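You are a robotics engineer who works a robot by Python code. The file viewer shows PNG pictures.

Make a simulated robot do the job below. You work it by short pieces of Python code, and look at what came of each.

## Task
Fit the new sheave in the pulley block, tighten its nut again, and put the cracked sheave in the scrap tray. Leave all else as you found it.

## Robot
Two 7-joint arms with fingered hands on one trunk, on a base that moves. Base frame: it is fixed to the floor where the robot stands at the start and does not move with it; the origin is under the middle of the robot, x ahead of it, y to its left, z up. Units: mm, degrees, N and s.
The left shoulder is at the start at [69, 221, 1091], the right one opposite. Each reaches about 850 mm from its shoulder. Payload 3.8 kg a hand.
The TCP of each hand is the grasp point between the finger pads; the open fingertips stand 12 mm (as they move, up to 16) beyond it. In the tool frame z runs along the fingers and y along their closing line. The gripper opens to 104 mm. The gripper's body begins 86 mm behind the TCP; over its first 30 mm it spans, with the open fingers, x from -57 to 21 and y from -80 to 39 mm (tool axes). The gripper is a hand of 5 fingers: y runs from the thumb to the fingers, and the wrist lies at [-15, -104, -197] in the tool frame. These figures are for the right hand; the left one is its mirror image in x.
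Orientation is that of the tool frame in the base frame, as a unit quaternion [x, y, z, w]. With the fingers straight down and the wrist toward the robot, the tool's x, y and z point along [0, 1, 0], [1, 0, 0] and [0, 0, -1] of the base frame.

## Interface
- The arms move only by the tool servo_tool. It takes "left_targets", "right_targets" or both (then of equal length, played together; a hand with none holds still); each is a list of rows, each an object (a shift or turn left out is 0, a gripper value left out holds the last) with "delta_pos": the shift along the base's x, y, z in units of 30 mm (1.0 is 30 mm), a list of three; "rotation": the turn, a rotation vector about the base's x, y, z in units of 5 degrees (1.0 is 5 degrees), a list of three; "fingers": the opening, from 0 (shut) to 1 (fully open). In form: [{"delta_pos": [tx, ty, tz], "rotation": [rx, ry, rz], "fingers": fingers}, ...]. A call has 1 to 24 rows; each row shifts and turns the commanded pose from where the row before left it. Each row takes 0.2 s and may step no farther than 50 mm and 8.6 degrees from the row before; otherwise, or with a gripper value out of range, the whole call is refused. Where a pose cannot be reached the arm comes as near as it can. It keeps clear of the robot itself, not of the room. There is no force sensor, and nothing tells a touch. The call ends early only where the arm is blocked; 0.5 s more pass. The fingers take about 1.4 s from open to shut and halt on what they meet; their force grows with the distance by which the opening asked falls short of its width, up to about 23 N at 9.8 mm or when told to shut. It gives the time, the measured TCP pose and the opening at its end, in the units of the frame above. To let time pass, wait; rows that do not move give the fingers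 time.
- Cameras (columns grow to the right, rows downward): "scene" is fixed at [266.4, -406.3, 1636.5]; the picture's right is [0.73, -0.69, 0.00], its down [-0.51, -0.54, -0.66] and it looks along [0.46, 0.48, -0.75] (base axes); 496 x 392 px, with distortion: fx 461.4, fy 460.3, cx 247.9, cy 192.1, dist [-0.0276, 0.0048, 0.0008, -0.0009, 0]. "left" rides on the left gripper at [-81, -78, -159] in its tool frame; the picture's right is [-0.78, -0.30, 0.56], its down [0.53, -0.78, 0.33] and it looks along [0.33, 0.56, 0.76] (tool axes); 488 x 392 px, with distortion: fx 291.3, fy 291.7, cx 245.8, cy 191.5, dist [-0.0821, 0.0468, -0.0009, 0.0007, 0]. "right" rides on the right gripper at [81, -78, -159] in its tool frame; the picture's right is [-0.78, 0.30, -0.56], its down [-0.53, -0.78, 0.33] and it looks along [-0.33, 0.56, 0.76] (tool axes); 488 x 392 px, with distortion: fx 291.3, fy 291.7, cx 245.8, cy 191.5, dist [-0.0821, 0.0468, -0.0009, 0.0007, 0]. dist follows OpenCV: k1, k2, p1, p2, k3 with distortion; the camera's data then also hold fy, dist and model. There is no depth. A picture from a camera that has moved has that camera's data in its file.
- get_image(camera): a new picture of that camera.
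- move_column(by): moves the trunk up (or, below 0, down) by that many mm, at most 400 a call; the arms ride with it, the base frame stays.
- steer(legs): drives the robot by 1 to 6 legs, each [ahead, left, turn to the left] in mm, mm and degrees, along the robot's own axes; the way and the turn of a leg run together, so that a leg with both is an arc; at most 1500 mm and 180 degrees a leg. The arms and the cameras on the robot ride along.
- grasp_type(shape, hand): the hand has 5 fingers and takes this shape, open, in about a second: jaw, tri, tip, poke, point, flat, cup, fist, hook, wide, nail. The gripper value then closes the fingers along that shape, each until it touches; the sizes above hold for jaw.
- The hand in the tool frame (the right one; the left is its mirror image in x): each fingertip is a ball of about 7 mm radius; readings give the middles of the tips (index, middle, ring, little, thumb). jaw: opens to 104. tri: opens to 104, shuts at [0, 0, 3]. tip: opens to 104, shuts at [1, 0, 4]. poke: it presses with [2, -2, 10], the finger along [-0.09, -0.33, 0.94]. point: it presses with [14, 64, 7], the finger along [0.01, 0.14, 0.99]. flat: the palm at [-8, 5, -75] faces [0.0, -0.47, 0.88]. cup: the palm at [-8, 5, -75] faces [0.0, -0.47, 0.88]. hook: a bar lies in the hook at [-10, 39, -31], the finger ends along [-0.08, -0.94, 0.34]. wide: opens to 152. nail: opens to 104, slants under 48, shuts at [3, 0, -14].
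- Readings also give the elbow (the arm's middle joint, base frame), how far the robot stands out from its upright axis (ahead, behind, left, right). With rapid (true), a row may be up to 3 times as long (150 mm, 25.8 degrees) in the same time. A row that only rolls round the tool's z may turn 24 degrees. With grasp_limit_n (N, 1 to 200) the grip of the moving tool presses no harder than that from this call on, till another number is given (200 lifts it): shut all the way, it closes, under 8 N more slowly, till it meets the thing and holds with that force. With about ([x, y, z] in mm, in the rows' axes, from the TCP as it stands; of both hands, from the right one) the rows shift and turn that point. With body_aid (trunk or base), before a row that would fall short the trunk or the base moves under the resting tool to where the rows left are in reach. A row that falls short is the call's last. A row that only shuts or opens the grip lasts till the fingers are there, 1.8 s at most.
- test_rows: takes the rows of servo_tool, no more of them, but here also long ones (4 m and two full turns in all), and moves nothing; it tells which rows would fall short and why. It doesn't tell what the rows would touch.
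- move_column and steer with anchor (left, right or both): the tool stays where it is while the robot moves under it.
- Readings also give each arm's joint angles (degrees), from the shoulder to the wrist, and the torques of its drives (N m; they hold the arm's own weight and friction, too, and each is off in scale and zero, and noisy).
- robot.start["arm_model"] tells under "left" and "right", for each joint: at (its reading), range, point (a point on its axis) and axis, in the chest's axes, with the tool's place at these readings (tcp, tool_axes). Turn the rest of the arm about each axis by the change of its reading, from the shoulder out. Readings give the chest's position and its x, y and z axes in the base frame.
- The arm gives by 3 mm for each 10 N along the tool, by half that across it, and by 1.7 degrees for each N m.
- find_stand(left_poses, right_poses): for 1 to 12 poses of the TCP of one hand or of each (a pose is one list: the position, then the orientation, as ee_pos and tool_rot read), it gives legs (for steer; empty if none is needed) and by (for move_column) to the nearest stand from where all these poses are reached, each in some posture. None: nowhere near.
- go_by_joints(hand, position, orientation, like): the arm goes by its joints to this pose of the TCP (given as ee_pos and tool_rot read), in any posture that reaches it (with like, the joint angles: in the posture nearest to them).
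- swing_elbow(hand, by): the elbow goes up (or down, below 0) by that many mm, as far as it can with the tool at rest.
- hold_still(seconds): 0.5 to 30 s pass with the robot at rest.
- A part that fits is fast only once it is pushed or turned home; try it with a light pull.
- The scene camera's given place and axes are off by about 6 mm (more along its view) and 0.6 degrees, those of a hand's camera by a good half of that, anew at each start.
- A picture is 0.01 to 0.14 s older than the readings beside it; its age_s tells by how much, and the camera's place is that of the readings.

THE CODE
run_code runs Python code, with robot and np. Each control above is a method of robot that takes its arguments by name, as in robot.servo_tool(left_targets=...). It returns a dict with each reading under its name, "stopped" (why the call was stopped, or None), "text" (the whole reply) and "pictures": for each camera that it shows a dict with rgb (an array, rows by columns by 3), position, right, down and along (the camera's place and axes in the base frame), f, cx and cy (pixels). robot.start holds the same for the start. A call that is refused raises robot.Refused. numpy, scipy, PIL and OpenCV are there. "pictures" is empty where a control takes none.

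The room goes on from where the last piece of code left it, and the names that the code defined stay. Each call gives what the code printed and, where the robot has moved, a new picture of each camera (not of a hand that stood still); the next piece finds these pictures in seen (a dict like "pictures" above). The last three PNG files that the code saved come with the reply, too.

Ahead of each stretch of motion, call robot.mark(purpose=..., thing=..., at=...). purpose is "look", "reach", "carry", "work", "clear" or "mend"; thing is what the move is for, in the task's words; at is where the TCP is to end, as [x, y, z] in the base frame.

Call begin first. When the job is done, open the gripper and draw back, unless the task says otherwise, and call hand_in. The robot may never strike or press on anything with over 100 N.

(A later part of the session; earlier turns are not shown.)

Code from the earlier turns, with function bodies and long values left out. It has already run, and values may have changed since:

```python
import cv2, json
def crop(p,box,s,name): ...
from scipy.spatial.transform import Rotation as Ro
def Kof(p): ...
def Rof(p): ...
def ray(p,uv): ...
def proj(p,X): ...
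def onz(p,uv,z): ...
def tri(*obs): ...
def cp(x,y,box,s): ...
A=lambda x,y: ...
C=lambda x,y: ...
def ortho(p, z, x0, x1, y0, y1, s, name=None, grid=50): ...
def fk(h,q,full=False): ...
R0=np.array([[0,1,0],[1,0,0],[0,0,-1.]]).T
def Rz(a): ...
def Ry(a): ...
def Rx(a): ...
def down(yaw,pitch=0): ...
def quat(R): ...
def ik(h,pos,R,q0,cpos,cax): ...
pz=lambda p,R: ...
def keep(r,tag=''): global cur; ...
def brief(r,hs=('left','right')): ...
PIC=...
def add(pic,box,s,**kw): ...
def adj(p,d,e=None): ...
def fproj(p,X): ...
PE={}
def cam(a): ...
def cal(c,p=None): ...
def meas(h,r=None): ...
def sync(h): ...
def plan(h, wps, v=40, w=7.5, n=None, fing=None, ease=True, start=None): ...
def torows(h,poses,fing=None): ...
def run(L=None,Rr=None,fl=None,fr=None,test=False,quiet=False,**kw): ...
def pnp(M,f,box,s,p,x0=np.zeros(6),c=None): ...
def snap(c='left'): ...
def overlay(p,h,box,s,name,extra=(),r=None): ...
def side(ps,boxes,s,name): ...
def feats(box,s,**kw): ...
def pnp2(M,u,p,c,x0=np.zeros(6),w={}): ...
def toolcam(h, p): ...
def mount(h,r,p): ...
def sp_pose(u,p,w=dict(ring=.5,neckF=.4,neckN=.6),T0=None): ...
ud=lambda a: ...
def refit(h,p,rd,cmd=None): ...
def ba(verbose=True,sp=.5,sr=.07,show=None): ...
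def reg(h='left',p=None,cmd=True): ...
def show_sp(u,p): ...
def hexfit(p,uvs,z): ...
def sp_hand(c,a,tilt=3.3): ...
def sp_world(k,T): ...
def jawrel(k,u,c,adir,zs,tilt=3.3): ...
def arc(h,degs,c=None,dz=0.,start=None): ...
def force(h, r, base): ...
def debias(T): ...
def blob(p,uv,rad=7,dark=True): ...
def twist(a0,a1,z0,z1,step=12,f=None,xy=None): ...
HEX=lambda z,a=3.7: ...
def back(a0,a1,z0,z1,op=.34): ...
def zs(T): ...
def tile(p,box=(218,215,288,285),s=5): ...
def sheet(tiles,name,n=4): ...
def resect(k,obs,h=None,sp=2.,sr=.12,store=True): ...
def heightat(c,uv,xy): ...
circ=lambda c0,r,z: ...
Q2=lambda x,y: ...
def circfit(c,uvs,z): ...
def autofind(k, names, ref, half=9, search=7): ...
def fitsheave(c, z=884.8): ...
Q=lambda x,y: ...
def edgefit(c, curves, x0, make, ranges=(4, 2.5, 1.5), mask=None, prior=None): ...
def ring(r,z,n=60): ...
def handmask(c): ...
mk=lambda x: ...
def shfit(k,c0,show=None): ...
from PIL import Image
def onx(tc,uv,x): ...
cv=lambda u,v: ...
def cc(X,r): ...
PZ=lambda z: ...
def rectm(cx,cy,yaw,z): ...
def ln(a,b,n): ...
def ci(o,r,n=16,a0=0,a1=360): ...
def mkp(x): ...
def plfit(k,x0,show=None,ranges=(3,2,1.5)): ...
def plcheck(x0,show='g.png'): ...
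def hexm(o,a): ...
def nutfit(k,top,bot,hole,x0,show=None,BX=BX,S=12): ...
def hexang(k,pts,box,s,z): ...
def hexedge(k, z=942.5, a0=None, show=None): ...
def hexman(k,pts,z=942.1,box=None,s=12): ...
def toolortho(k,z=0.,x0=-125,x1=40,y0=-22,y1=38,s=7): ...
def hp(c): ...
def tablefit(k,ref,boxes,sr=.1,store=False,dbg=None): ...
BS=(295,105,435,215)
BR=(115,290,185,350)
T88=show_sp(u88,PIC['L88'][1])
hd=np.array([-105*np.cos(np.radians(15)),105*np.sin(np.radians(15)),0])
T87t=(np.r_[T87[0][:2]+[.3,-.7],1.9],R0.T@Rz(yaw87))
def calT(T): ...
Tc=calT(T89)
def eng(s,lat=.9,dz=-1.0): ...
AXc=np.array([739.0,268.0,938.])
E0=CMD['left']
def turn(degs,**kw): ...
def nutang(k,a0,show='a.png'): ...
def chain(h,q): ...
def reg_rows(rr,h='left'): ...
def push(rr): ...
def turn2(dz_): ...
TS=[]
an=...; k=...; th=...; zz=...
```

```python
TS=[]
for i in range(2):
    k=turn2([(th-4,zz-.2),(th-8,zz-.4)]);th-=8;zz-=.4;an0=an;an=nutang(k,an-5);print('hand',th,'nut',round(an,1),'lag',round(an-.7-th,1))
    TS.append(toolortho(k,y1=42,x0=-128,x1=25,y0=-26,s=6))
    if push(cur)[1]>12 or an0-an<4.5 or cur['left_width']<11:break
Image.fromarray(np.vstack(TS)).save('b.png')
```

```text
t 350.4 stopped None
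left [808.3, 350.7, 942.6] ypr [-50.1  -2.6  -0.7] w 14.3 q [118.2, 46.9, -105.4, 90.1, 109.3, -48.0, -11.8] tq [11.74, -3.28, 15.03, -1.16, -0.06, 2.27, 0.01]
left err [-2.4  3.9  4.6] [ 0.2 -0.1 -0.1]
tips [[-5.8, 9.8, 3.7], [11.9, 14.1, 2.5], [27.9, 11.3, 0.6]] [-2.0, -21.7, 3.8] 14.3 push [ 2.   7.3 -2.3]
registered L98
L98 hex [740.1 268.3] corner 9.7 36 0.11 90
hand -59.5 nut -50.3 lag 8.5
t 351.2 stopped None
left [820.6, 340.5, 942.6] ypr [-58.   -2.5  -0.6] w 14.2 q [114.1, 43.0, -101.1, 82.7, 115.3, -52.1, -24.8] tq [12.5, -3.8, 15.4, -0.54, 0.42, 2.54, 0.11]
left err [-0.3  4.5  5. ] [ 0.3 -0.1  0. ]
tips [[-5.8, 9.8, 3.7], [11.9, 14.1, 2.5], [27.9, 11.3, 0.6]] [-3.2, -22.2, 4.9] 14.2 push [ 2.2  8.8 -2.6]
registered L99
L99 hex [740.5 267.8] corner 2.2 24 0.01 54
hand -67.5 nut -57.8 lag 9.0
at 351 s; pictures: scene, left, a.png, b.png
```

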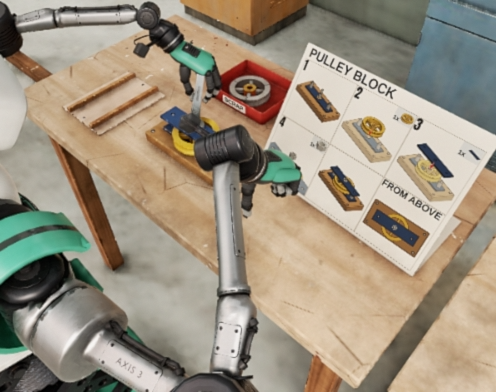

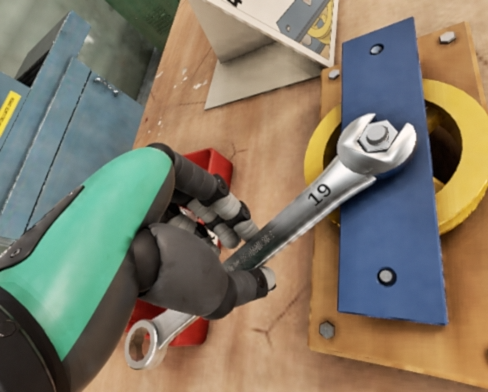

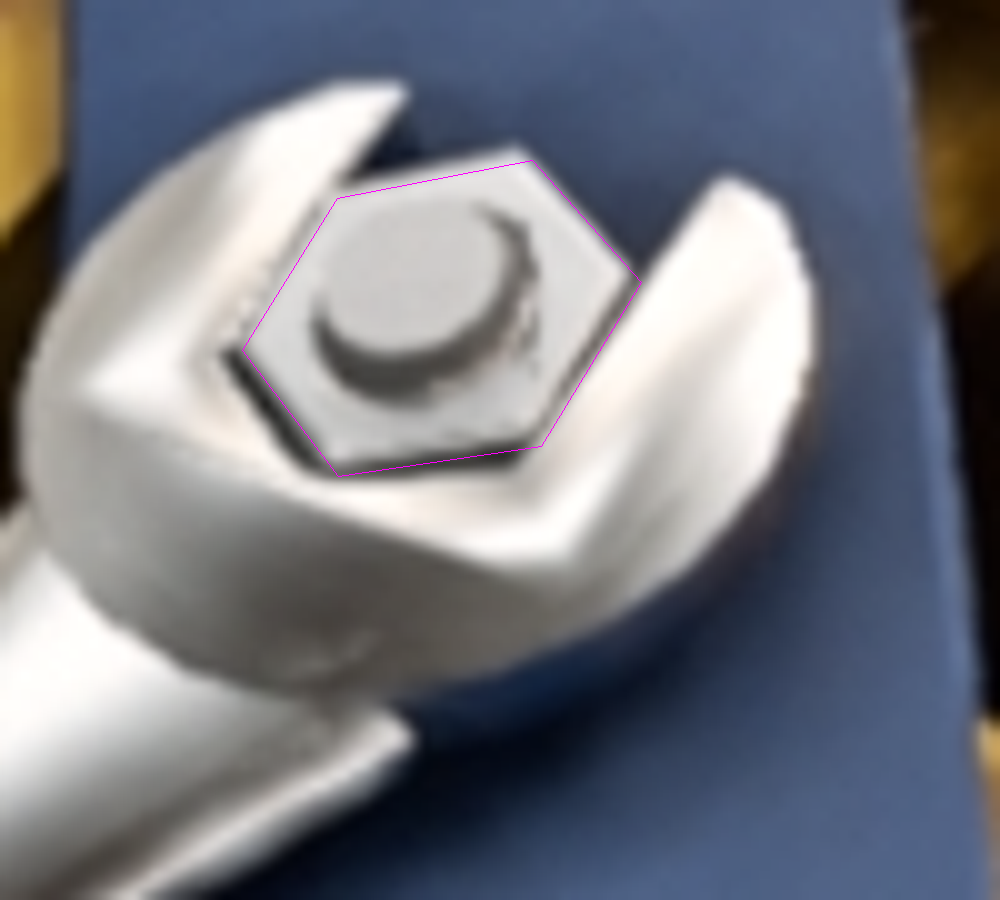

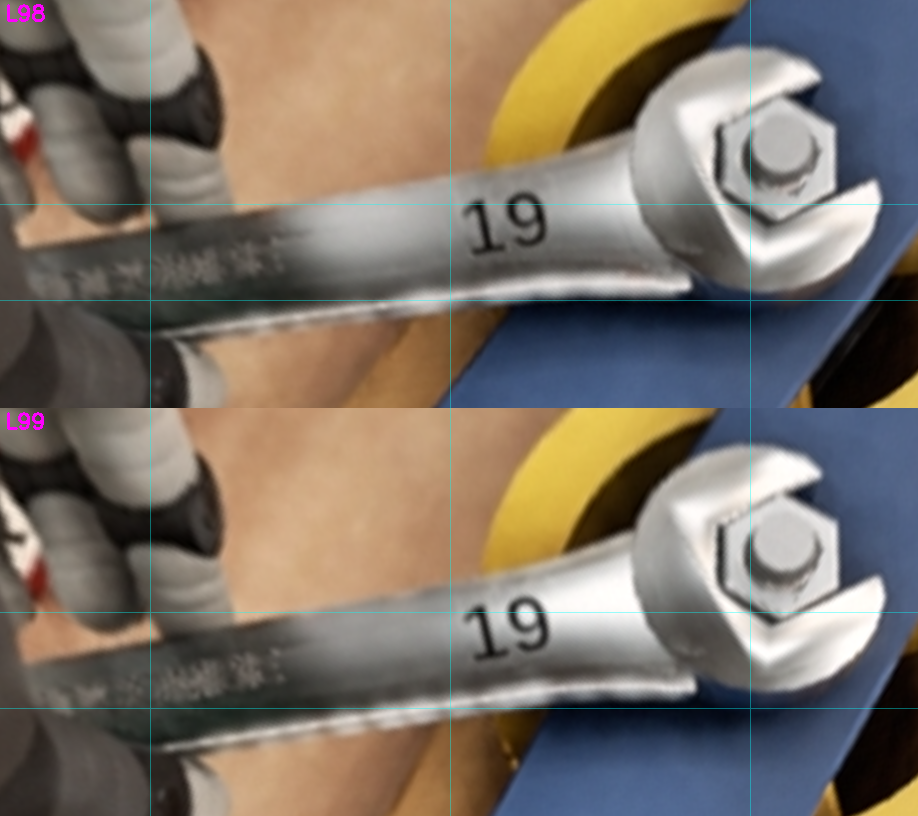

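```python
def nutview(k,s=16,w=17):
    c=cam(k);return ortho(c,942.2,739.5-w,739.5+w,268.8-w,268.8+w,s,None,grid=0)
ims=[nutview(k_) for k_ in['L13','L14','L15','L16','L97','L98','L99','L89']]
for im,k_ in zip(ims,['L13','L14','L15','L16','L97','L98','L99','L89']):cv2.putText(im,k_,(5,25),0,.8,(255,0,255),2)
sheet(ims[:2]+ims[4:6],'a.png',2);sheet(ims[2:4]+ims[6:],'b.png',2)
for k_ in['L13','L14','L15','L16','L17']:hexedge(k_,942.2)
```

```text
L13 hex [739.6 269.1] corner 2.6 36 0.08 146
L14 hex [739.3 268.7] corner 2.7 36 0.02 140
L15 hex [739.5 268.9] corner 3.2 31 0.14 96
L16 hex [739.5 268.7] corner 15.6 36 0.24 75
L17 hex [739.7 268.9] corner 4.6 36 0.24 63
at 351 s; pictures: a.png, b.png
```

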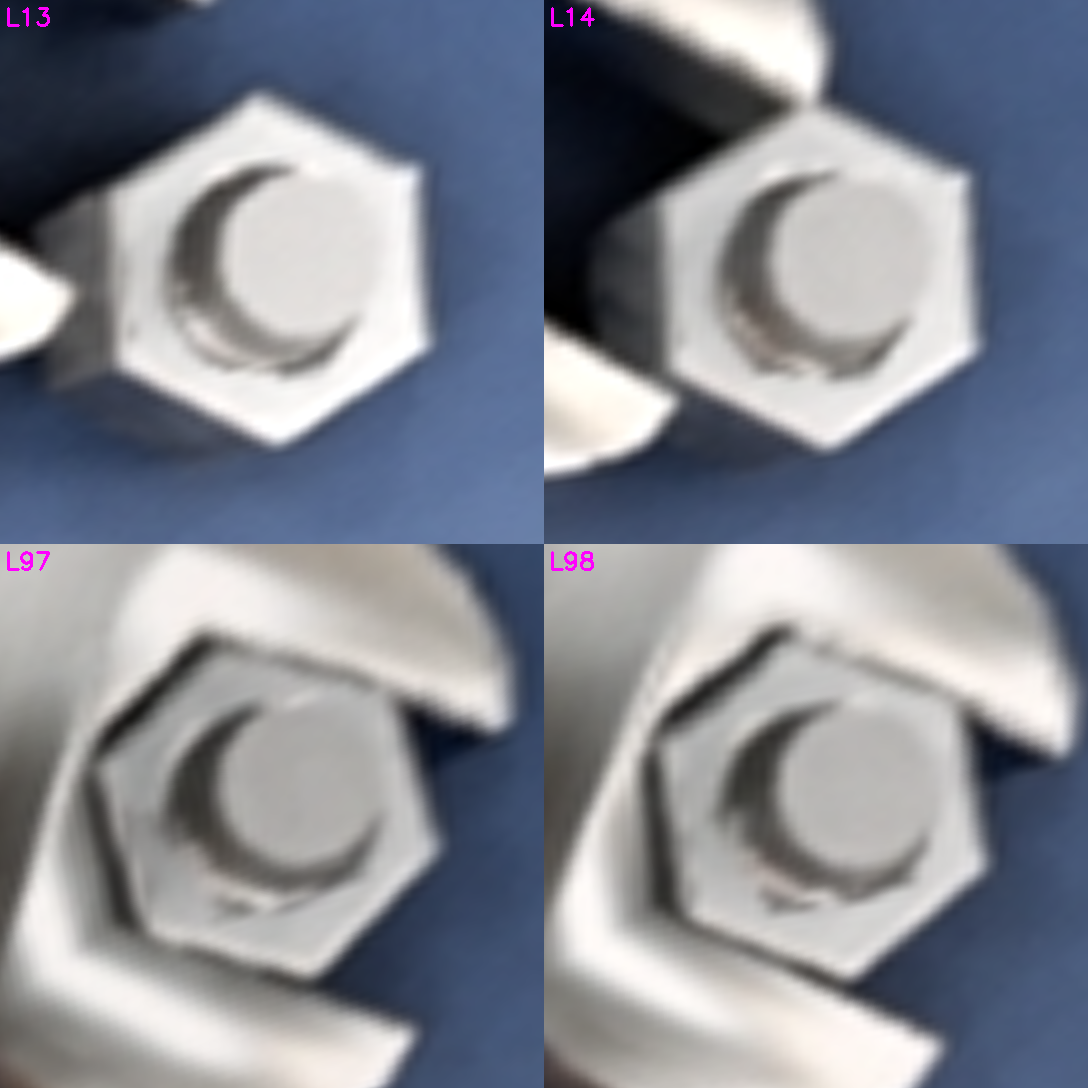

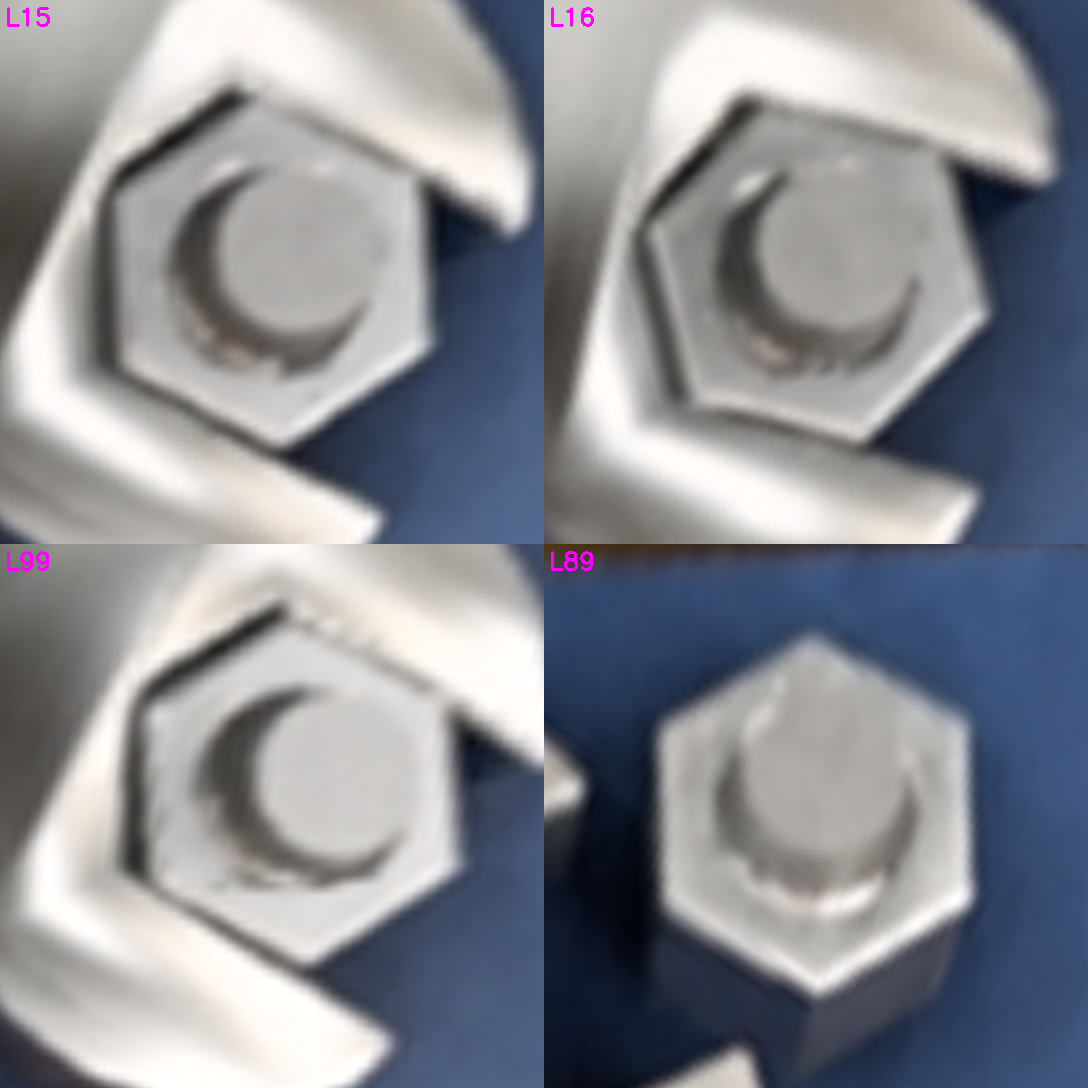

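```python
TS=[]
for i in range(2):
    k=turn2([(th-4,zz),(th-8,zz)]);th-=8;an0=an;an=nutang(k,an-4);print('hand',th,'nut',round(an,1),'lag',round(an-.7-th,1))
    TS.append(toolortho(k,y1=46,x0=-128,x1=25,y0=-30,s=6))
    if push(cur)[1]>13 or an0-an<4.5 or cur['left_width']<11:break
Image.fromarray(np.vstack(TS)).save('b.png')
```

```text
t 354.1 stopped None
left [828.1, 329.4, 940.8] ypr [-65.7  -2.6  -0.6] w 14.7 q [110.8, 38.6, -97.3, 75.0, 119.8, -57.1, -36.3] tq [12.57, -4.66, 15.55, -0.01, 0.72, 2.61, -0.02]
left err [-1.5  5.4  3.2] [ 0.2 -0.2  0.3]
tips [[-5.8, 9.8, 3.7], [11.9, 14.1, 2.5], [27.9, 11.3, 0.6]] [-3.8, -24.2, 4.6] 14.7 push [ 3.6 10.  -1.7]
registered L100
L100 hex [740.  266.9] corner 55.7 24 0.05 50
hand -75.5 nut -64.3 lag 10.5
t 355.7 stopped None
left [835.2, 319.6, 941.0] ypr [-73.8  -2.7  -0.7] w 15.7 q [110.0, 33.3, -96.5, 66.6, 125.6, -62.3, -47.6] tq [13.6, -5.83, 15.97, 0.51, 1.4, 3.17, -0.09]
left err [-1.3  8.8  3.4] [-0.  -0.1  0.3]
tips [[-5.8, 9.8, 3.7], [11.9, 14.1, 2.5], [27.9, 11.3, 0.6]] [-5.4, -27.3, 4.1] 15.7 push [ 5.7 13.1 -2.1]
registered L101
L101 hex [739.2 269.1] corner 52.7 15 0.13 22
hand -83.5 nut -67.3 lag 15.5
at 356 s; pictures: scene, left, a.png, b.png
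```

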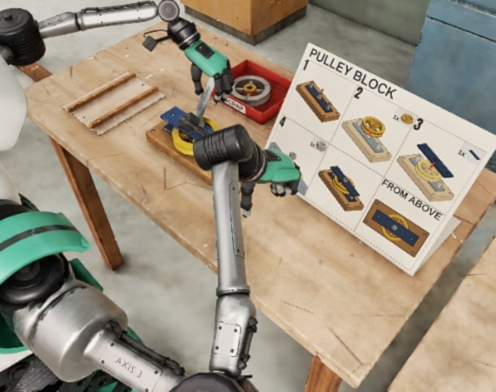

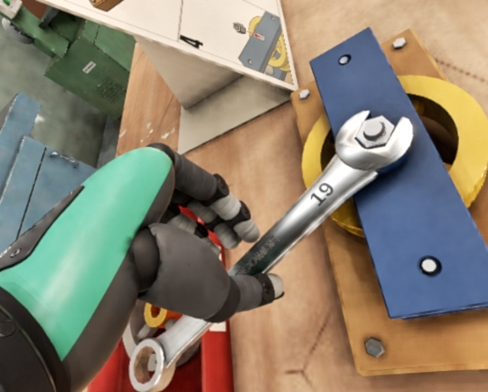

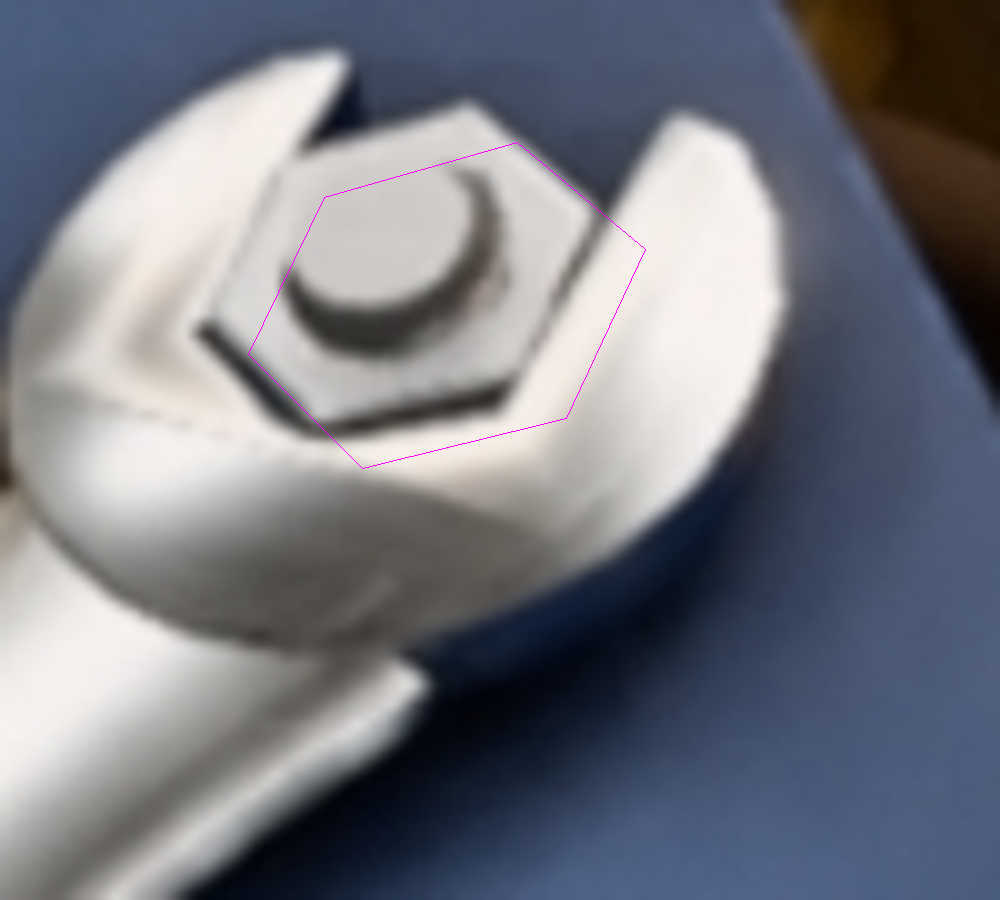

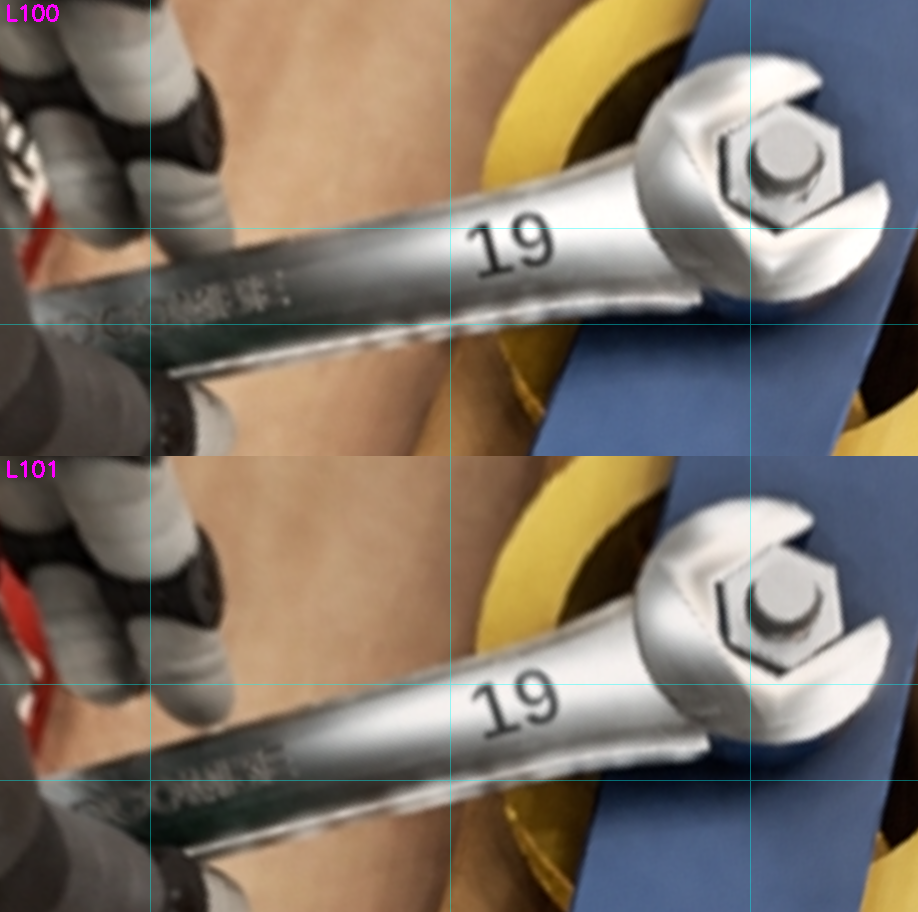

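```python
for k_ in['L96','L97','L98','L99','L100','L101']:
    PE.pop(k_,None)
    ob=autofind(k_,['sFR','sNR','sFL','sNL','hR','hL'],'L15',half=6,search=9);print()
    resect(k_,ob,sp=5.)
    hexedge(k_,942.2,{'L96':21,'L97':15,'L98':9,'L99':2,'L100':-4,'L101':-7}[k_])
ims=[ortho(cam(k_),942.2,715,850,245,380,4,None,grid=0) for k_ in['L98','L99','L100','L101']]
sheet(ims,'a.png',2)
sheet([nutview(k_) for k_ in['L98','L99','L100','L101']],'b.png',2)
```

```text
sFR 0.85; sFL 0.67; sNL 0.8; hR 0.94; hL 0.98; 
L96 tcp [787.3 363.  944. ] minus cmd [-49.2  52.2   6.4] sd [0.5 0.5 0.6] res [  2.9   0.7  -1.7   0.9   8.3 -10.2  -0.2  -0.2  -1.2   0.2]
L96 hex [739.2 268.7] corner 20.8 36 0.23 83
sFR 0.94; sFL 0.82; sNL 0.83; hR 0.95; hL 0.98; 
L97 tcp [797.4 357.6 944.3] minus cmd [-39.1  46.8   6.7] sd [0.4 0.4 0.4] res [ 0.9  0.1  0.2  0.5 -0.1  0.1 -0.3 -0.1 -0.2 -0.4]
L97 hex [739.3 269. ] corner 15.3 36 0.24 87
sFR 0.94; sNR 0.93; sFL 0.69; sNL 0.82; hR 0.96; hL 0.98; 
L98 tcp [809.5 350.3 942. ] minus cmd [-27.   39.5   4.5] sd [0.5 0.5 0.7] res [-1.2  0.2  0.7  0.1  9.3 -7.5 -2.8  3.1 -0.3 -0.5  0.5 -0.1]
L98 hex [739.6 269.3] corner 9.6 36 0.24 92
sFR 0.83; sNR 0.95; sFL 0.86; hR 0.96; hL 0.98; 
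L99 tcp [819.2 340.2 941.7] minus cmd [-17.3  29.4   4.2] sd [0.4 0.5 0.6] res [-2.   0.4  0.9  0.4  0.7  0.6  0.1 -0.3 -0.6 -0.8]
L99 hex [739.4 269.3] corner 3.0 28 0.12 95
sFR 0.83; sNR 0.94; sFL 0.85; hR 0.96; hL 0.98; 
L100 tcp [828.3 329.4 941.2] minus cmd [-8.2 18.6  3.7] sd [0.4 0.5 0.6] res [-0.8  0.2  0.9  0.5  0.3  0.6  0.1 -0.3 -0.4 -0.7]
L100 hex [739.3 269.3] corner 58.2 31 0.29 85
sFR 0.83; sNR 0.95; sFL 0.86; hR 0.93; hL 0.98; 
L101 tcp [834.8 319.  941.2] minus cmd [-1.7  8.2  3.7] sd [0.5 0.5 0.6] res [-1.3  0.5  0.8  0.2  1.   0.6  0.2 -0.3 -0.9 -0.7]
L101 hex [739.6 269. ] corner 52.5 35 0.21 90
at 356 s; pictures: a.png, b.png
```

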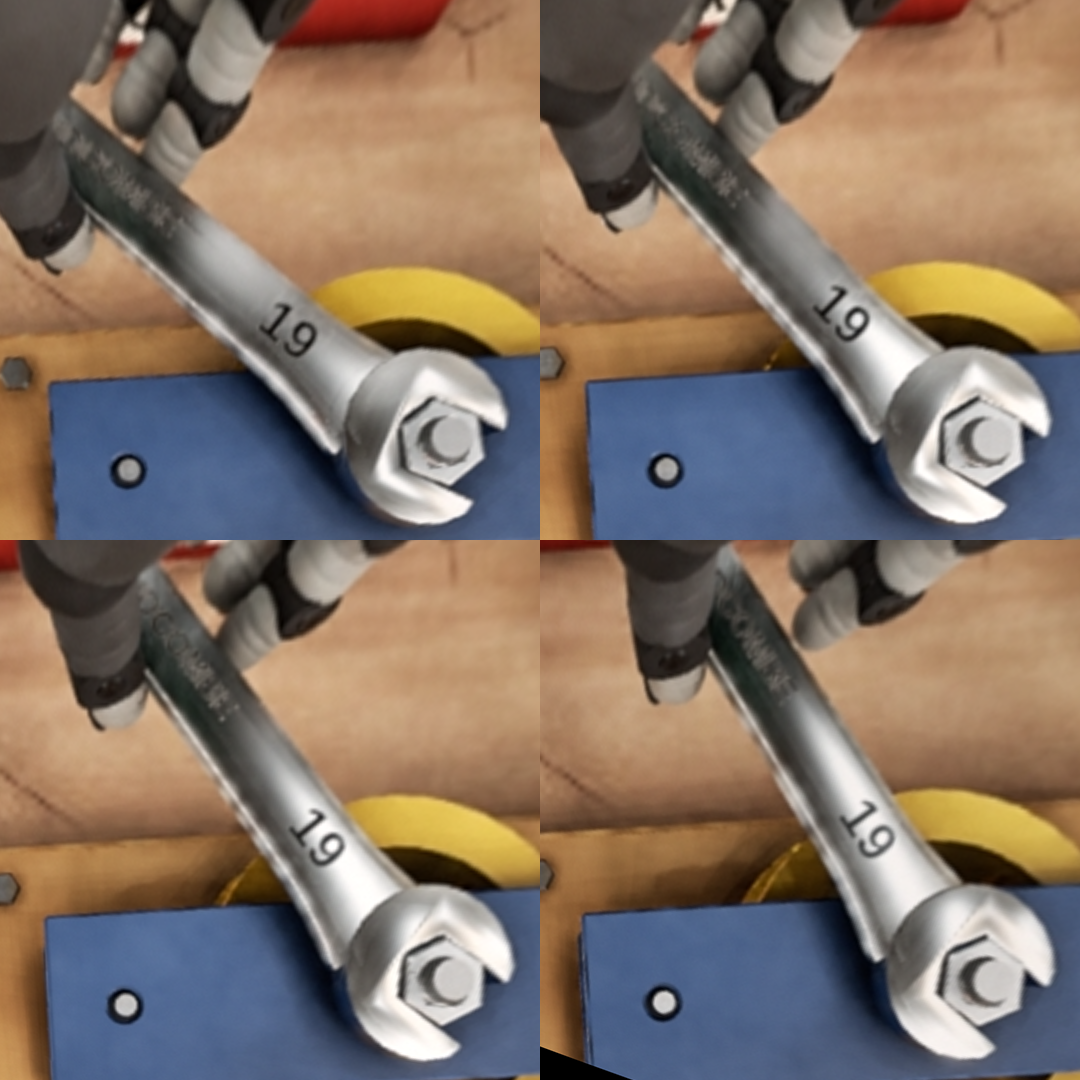

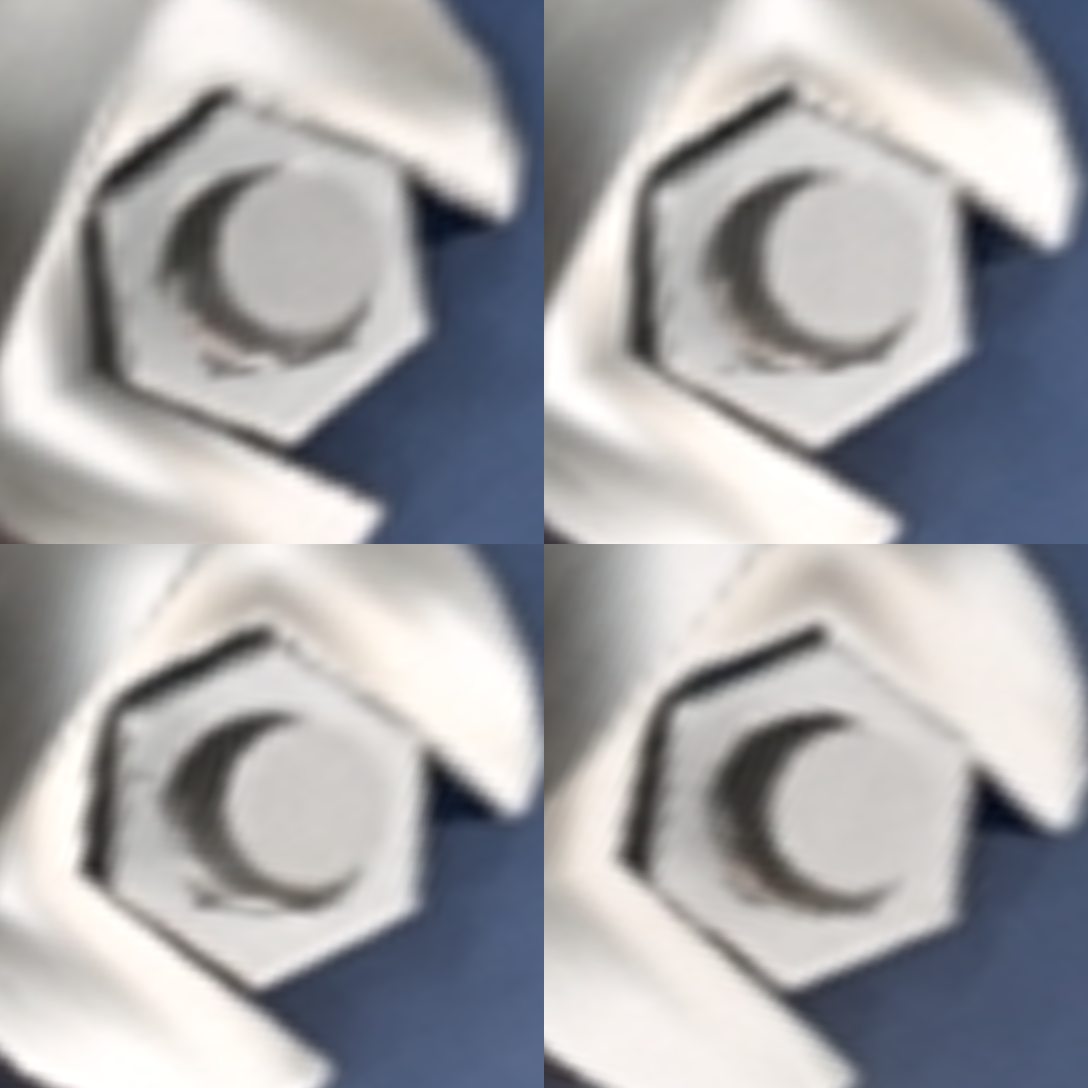

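```python
def hpose(d,yaw,z):
    return (arc('left',[d],c=AXc,start=E0)[0][0]+[0,0,z],Rz(yaw)@E0[1])
P_=[hpose(th-3.5,th-1,zz-.3),hpose(th-7,th-2.5,zz-.6),hpose(th-10.5,th-4,zz-.8)]
run(P_+[hpose(th-20,th-10,zz-.8)],test=True)
r=run(P_);yw=th-4;th-=10.5;zz-=.8
print('tips',r['left_fingertips'][:3],r['left_fingertips'][4],r['left_width'],'push',push(r).round(1))
def after(a0):
    k=reg('left');ob=autofind(k,['sFR','sNR','sFL','hR','hL'],'L15',half=6,search=14);print();resect(k,ob,sp=8.);hexedge(k,942.2,a0);return k
k=after(-13)
Image.fromarray(np.vstack([toolortho(k_,y1=50,x0=-128,x1=25,y0=-40,s=6) for k_ in['L101',k]])).save('b.png');sheet([nutview(k_) for k_ in['L101',k]],'a.png',2)
```

```text
every row is in reach
left fingertips at the last pose, as now bent (base frame): [[842.0, 264.0, 938.0], [858.0, 262.0, 938.0], [875.0, 267.0, 941.0], [890.0, 269.0, 953.0], [837.0, 302.0, 935.0]]
t 358.8 stopped None
left [841.6, 303.5, 939.0] ypr [-77.4  -2.6  -0.5] w 16.3 q [108.7, 28.8, -94.8, 61.0, 126.3, -65.2, -51.8] tq [13.56, -7.25, 15.2, 1.96, 2.0, 2.68, 0.1]
left err [-1.1 11.2  2.2] [ 0.1 -0.3  0.7]
tips [[-5.8, 9.8, 3.7], [11.9, 14.1, 2.5], [27.9, 11.3, 0.6]] [-3.5, -31.3, 5.4] 16.3 push [ 3.  13.7 -1.7]
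registered L102
sFR 0.79; sNR 0.96; sFL 0.73; hR 0.95; hL 0.97; 
L102 tcp [842.  301.9 940.2] minus cmd [-0.7  9.6  3.5] sd [0.4 0.5 0.6] res [-1.1  0.2  0.8  0.3  0.7  0.8  0.1 -0.1 -0.7 -1. ]
L102 hex [739.9 269. ] corner 43.3 36 0.19 99
at 359 s; pictures: scene, left, b.png, a.png
```

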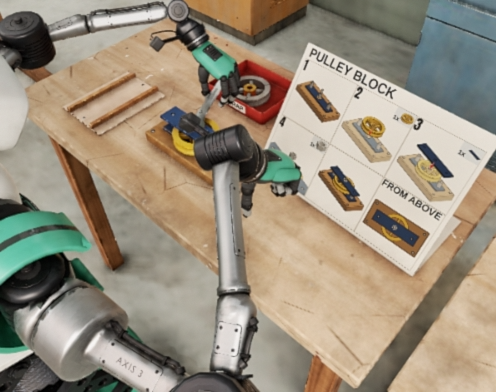

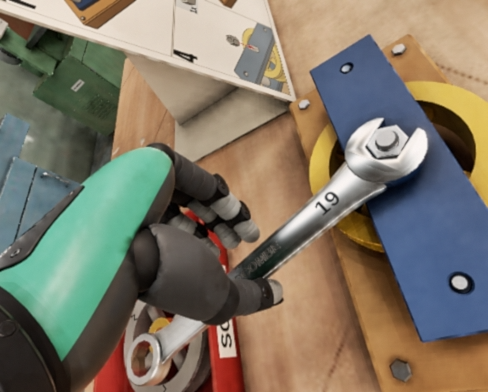

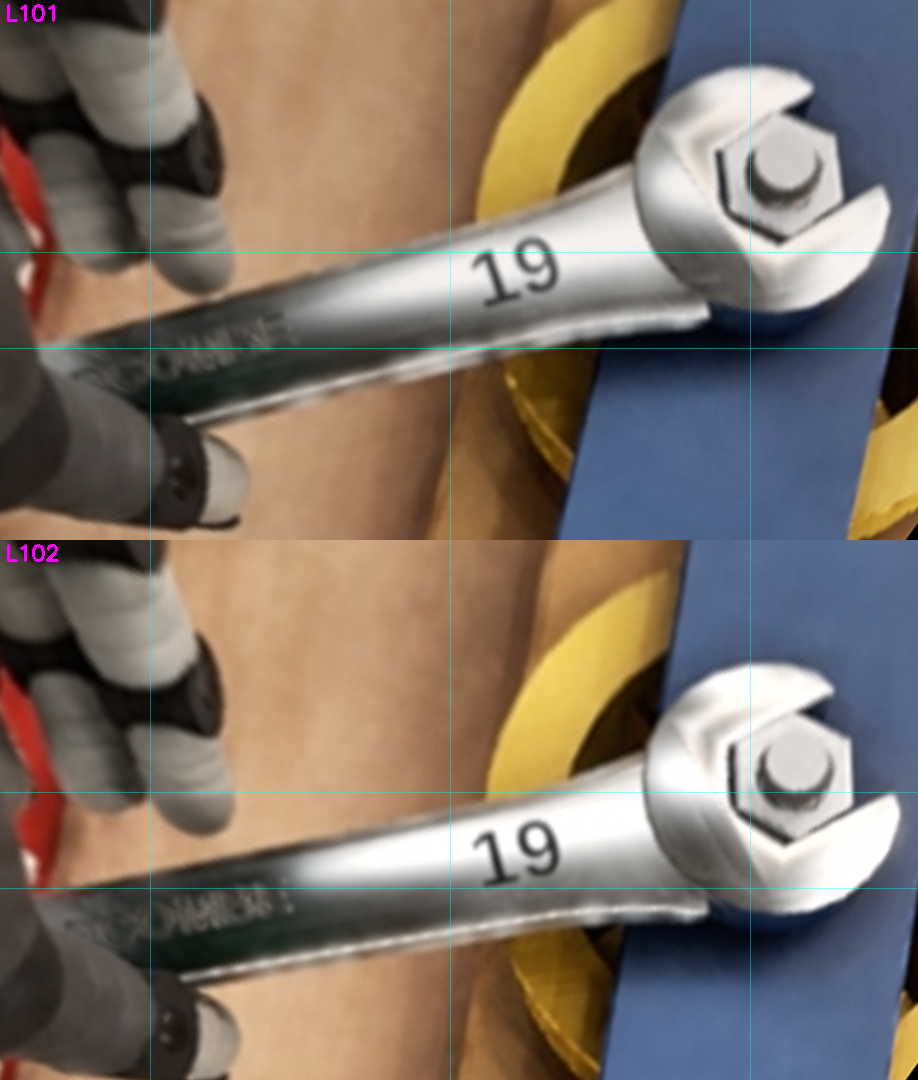

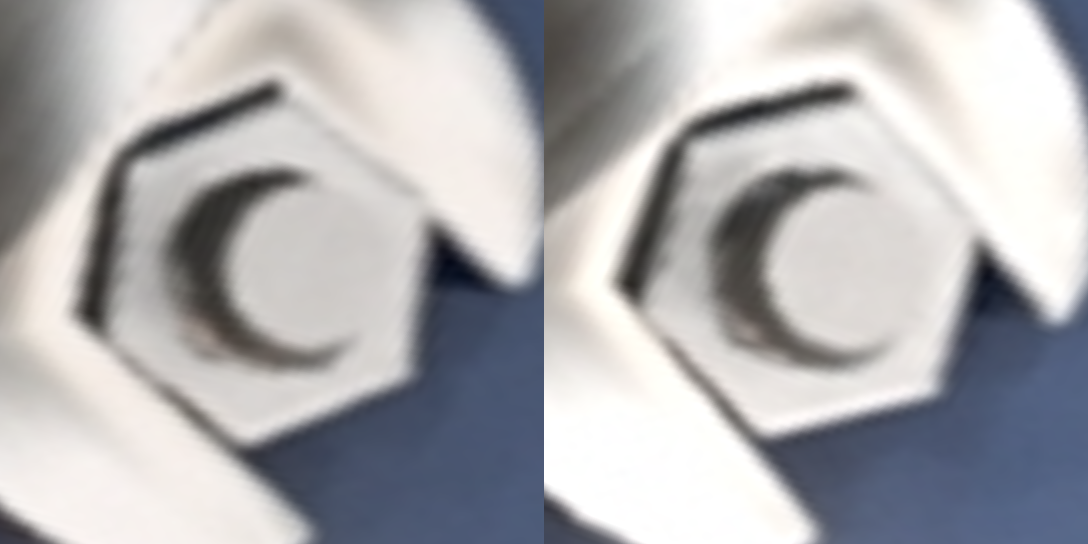

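```python
B5=(305,105,445,225);B6=(115,295,215,392)
crop(cam('L102'),B5,8,'a.png');crop(cam('L102'),B6,9,'c.png');crop(cam('L102'),(205,200,315,320),8,'b.png')
```

```text
at 359 s; pictures: a.png, c.png, b.png
```

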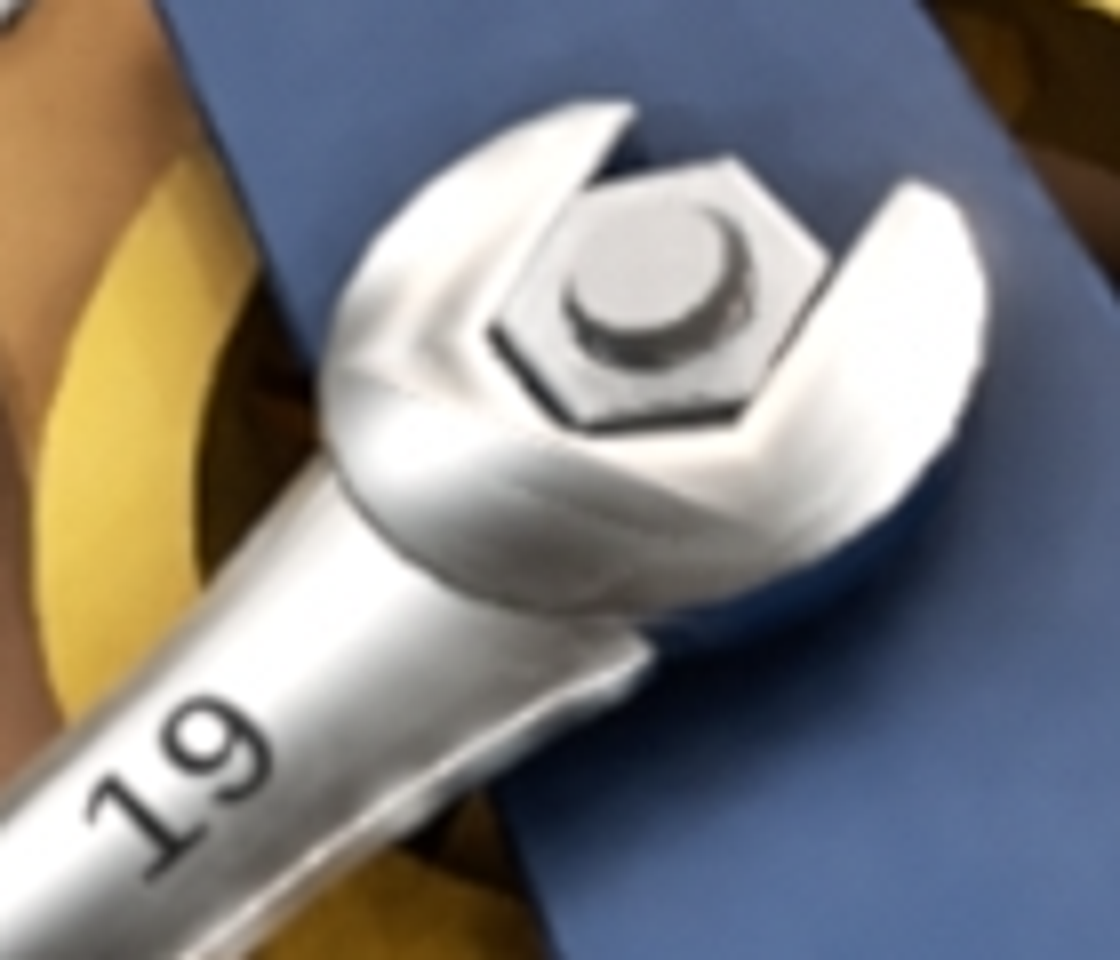

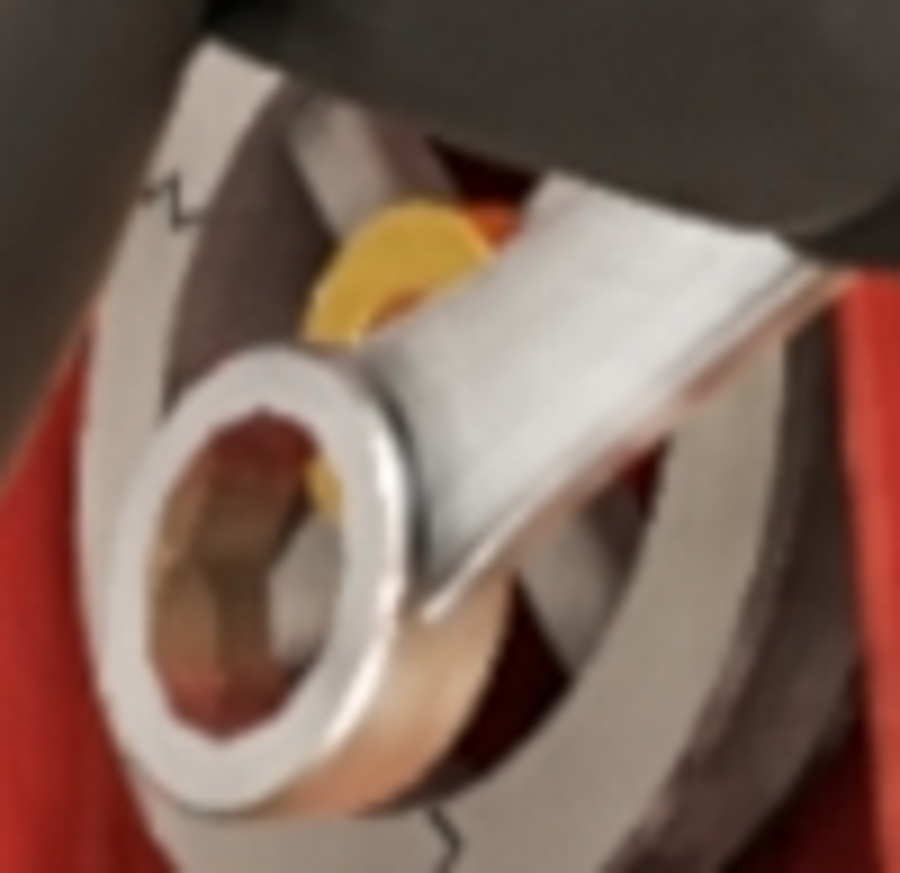

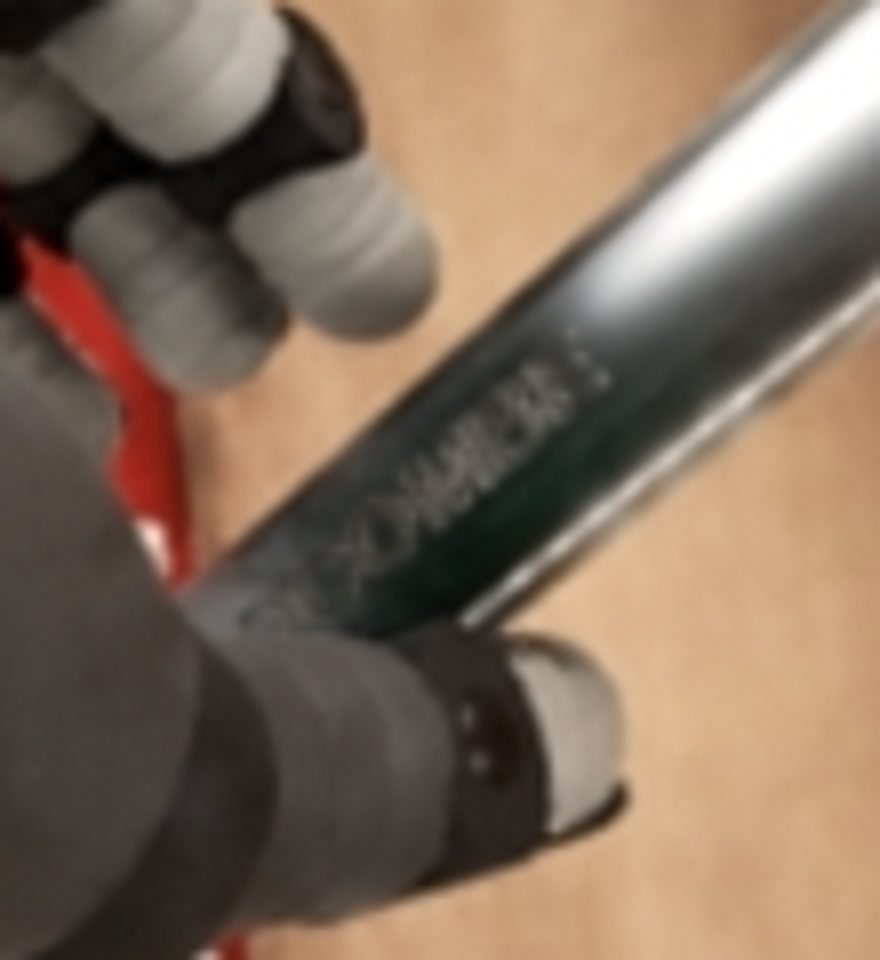

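```python
u102=feats(B5,8,jF=(636,106),jN=(912,178),t1=(486,328),t0=(578,436),t2=(742,428),nine=(214,737),oneT=(113,778),oneB=(173,853),neckF=(328,455),neckN=(652,655));u102['ring']=cp(248,577,B6,9)
T102=show_sp(u102,PIC['L102'][1]);Tc2=calT(T102)
def spinfo(T,tag=''):
    ax=T[1]@hd/105;ay=np.cross(T[1][:,2],ax)
    s_=(0-T[0][0])/ax[0]
    print(tag,'jaw',T[0],'handle at x=0',T[0]+ax*s_,'from jaw',round(s_,1),'pitch (jaw down)',np.degrees(np.arcsin(-ax[2])).round(1),'roll (far up)',np.degrees(np.arcsin(-ay[2]*np.sign(ay[1]))).round(1),'yaw',Ro.from_matrix(R0@T[1]).as_euler('ZYX',degrees=True)[0].round(1))
for T,n in[(T87t,'87'),(calT(T88),'88'),(Tc,'89'),(Tc2,'102')]:spinfo(T,n)
c=cam('L102');tc=toolcam('left',c);Rt=Rof(c).T@Rof(tc);pt=c['position']-Rt@tc['position']
print('world jaw',pt+Rt@Tc2[0],Ro.from_matrix(Rt@Tc2[1]).as_euler('ZYX',degrees=True))
```

```text
[-105.8    9.4    4. ] [-61.   5.  -1.] maxres 1.0
87 jaw [-103.4   14.1    1.9] handle at x=0 [0.  2.3 1.9] from jaw 104.1 pitch (jaw down) -0.0 roll (far up) -0.0 yaw -68.5
88 jaw [-103.2   14.5    7.5] handle at x=0 [0.  2.1 1.4] from jaw 104.2 pitch (jaw down) 3.4 roll (far up) -3.1 yaw -68.1
89 jaw [-103.3   12.6    9.4] handle at x=0 [0.  1.3 1.1] from jaw 104.3 pitch (jaw down) 4.6 roll (far up) -3.1 yaw -68.7
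102 jaw [-105.5    8.7    2.6] handle at x=0 [  0.  -17.4  -5.3] from jaw 109.0 pitch (jaw down) 4.2 roll (far up) 1.5 yaw -61.1
world jaw [741.  271.3 939. ] [-138.5    1.9    4.4]
at 359 s; pictures: none, as the robot has not moved
```

```python
B7=(115,295,185,392)
sheet([tile(PIC[k_][1],B7,5) for k_ in['L87','L90','L94','L96','L98','L100','L101','L102']],'c.png',4)
```

```text
at 359 s; pictures: c.png
```

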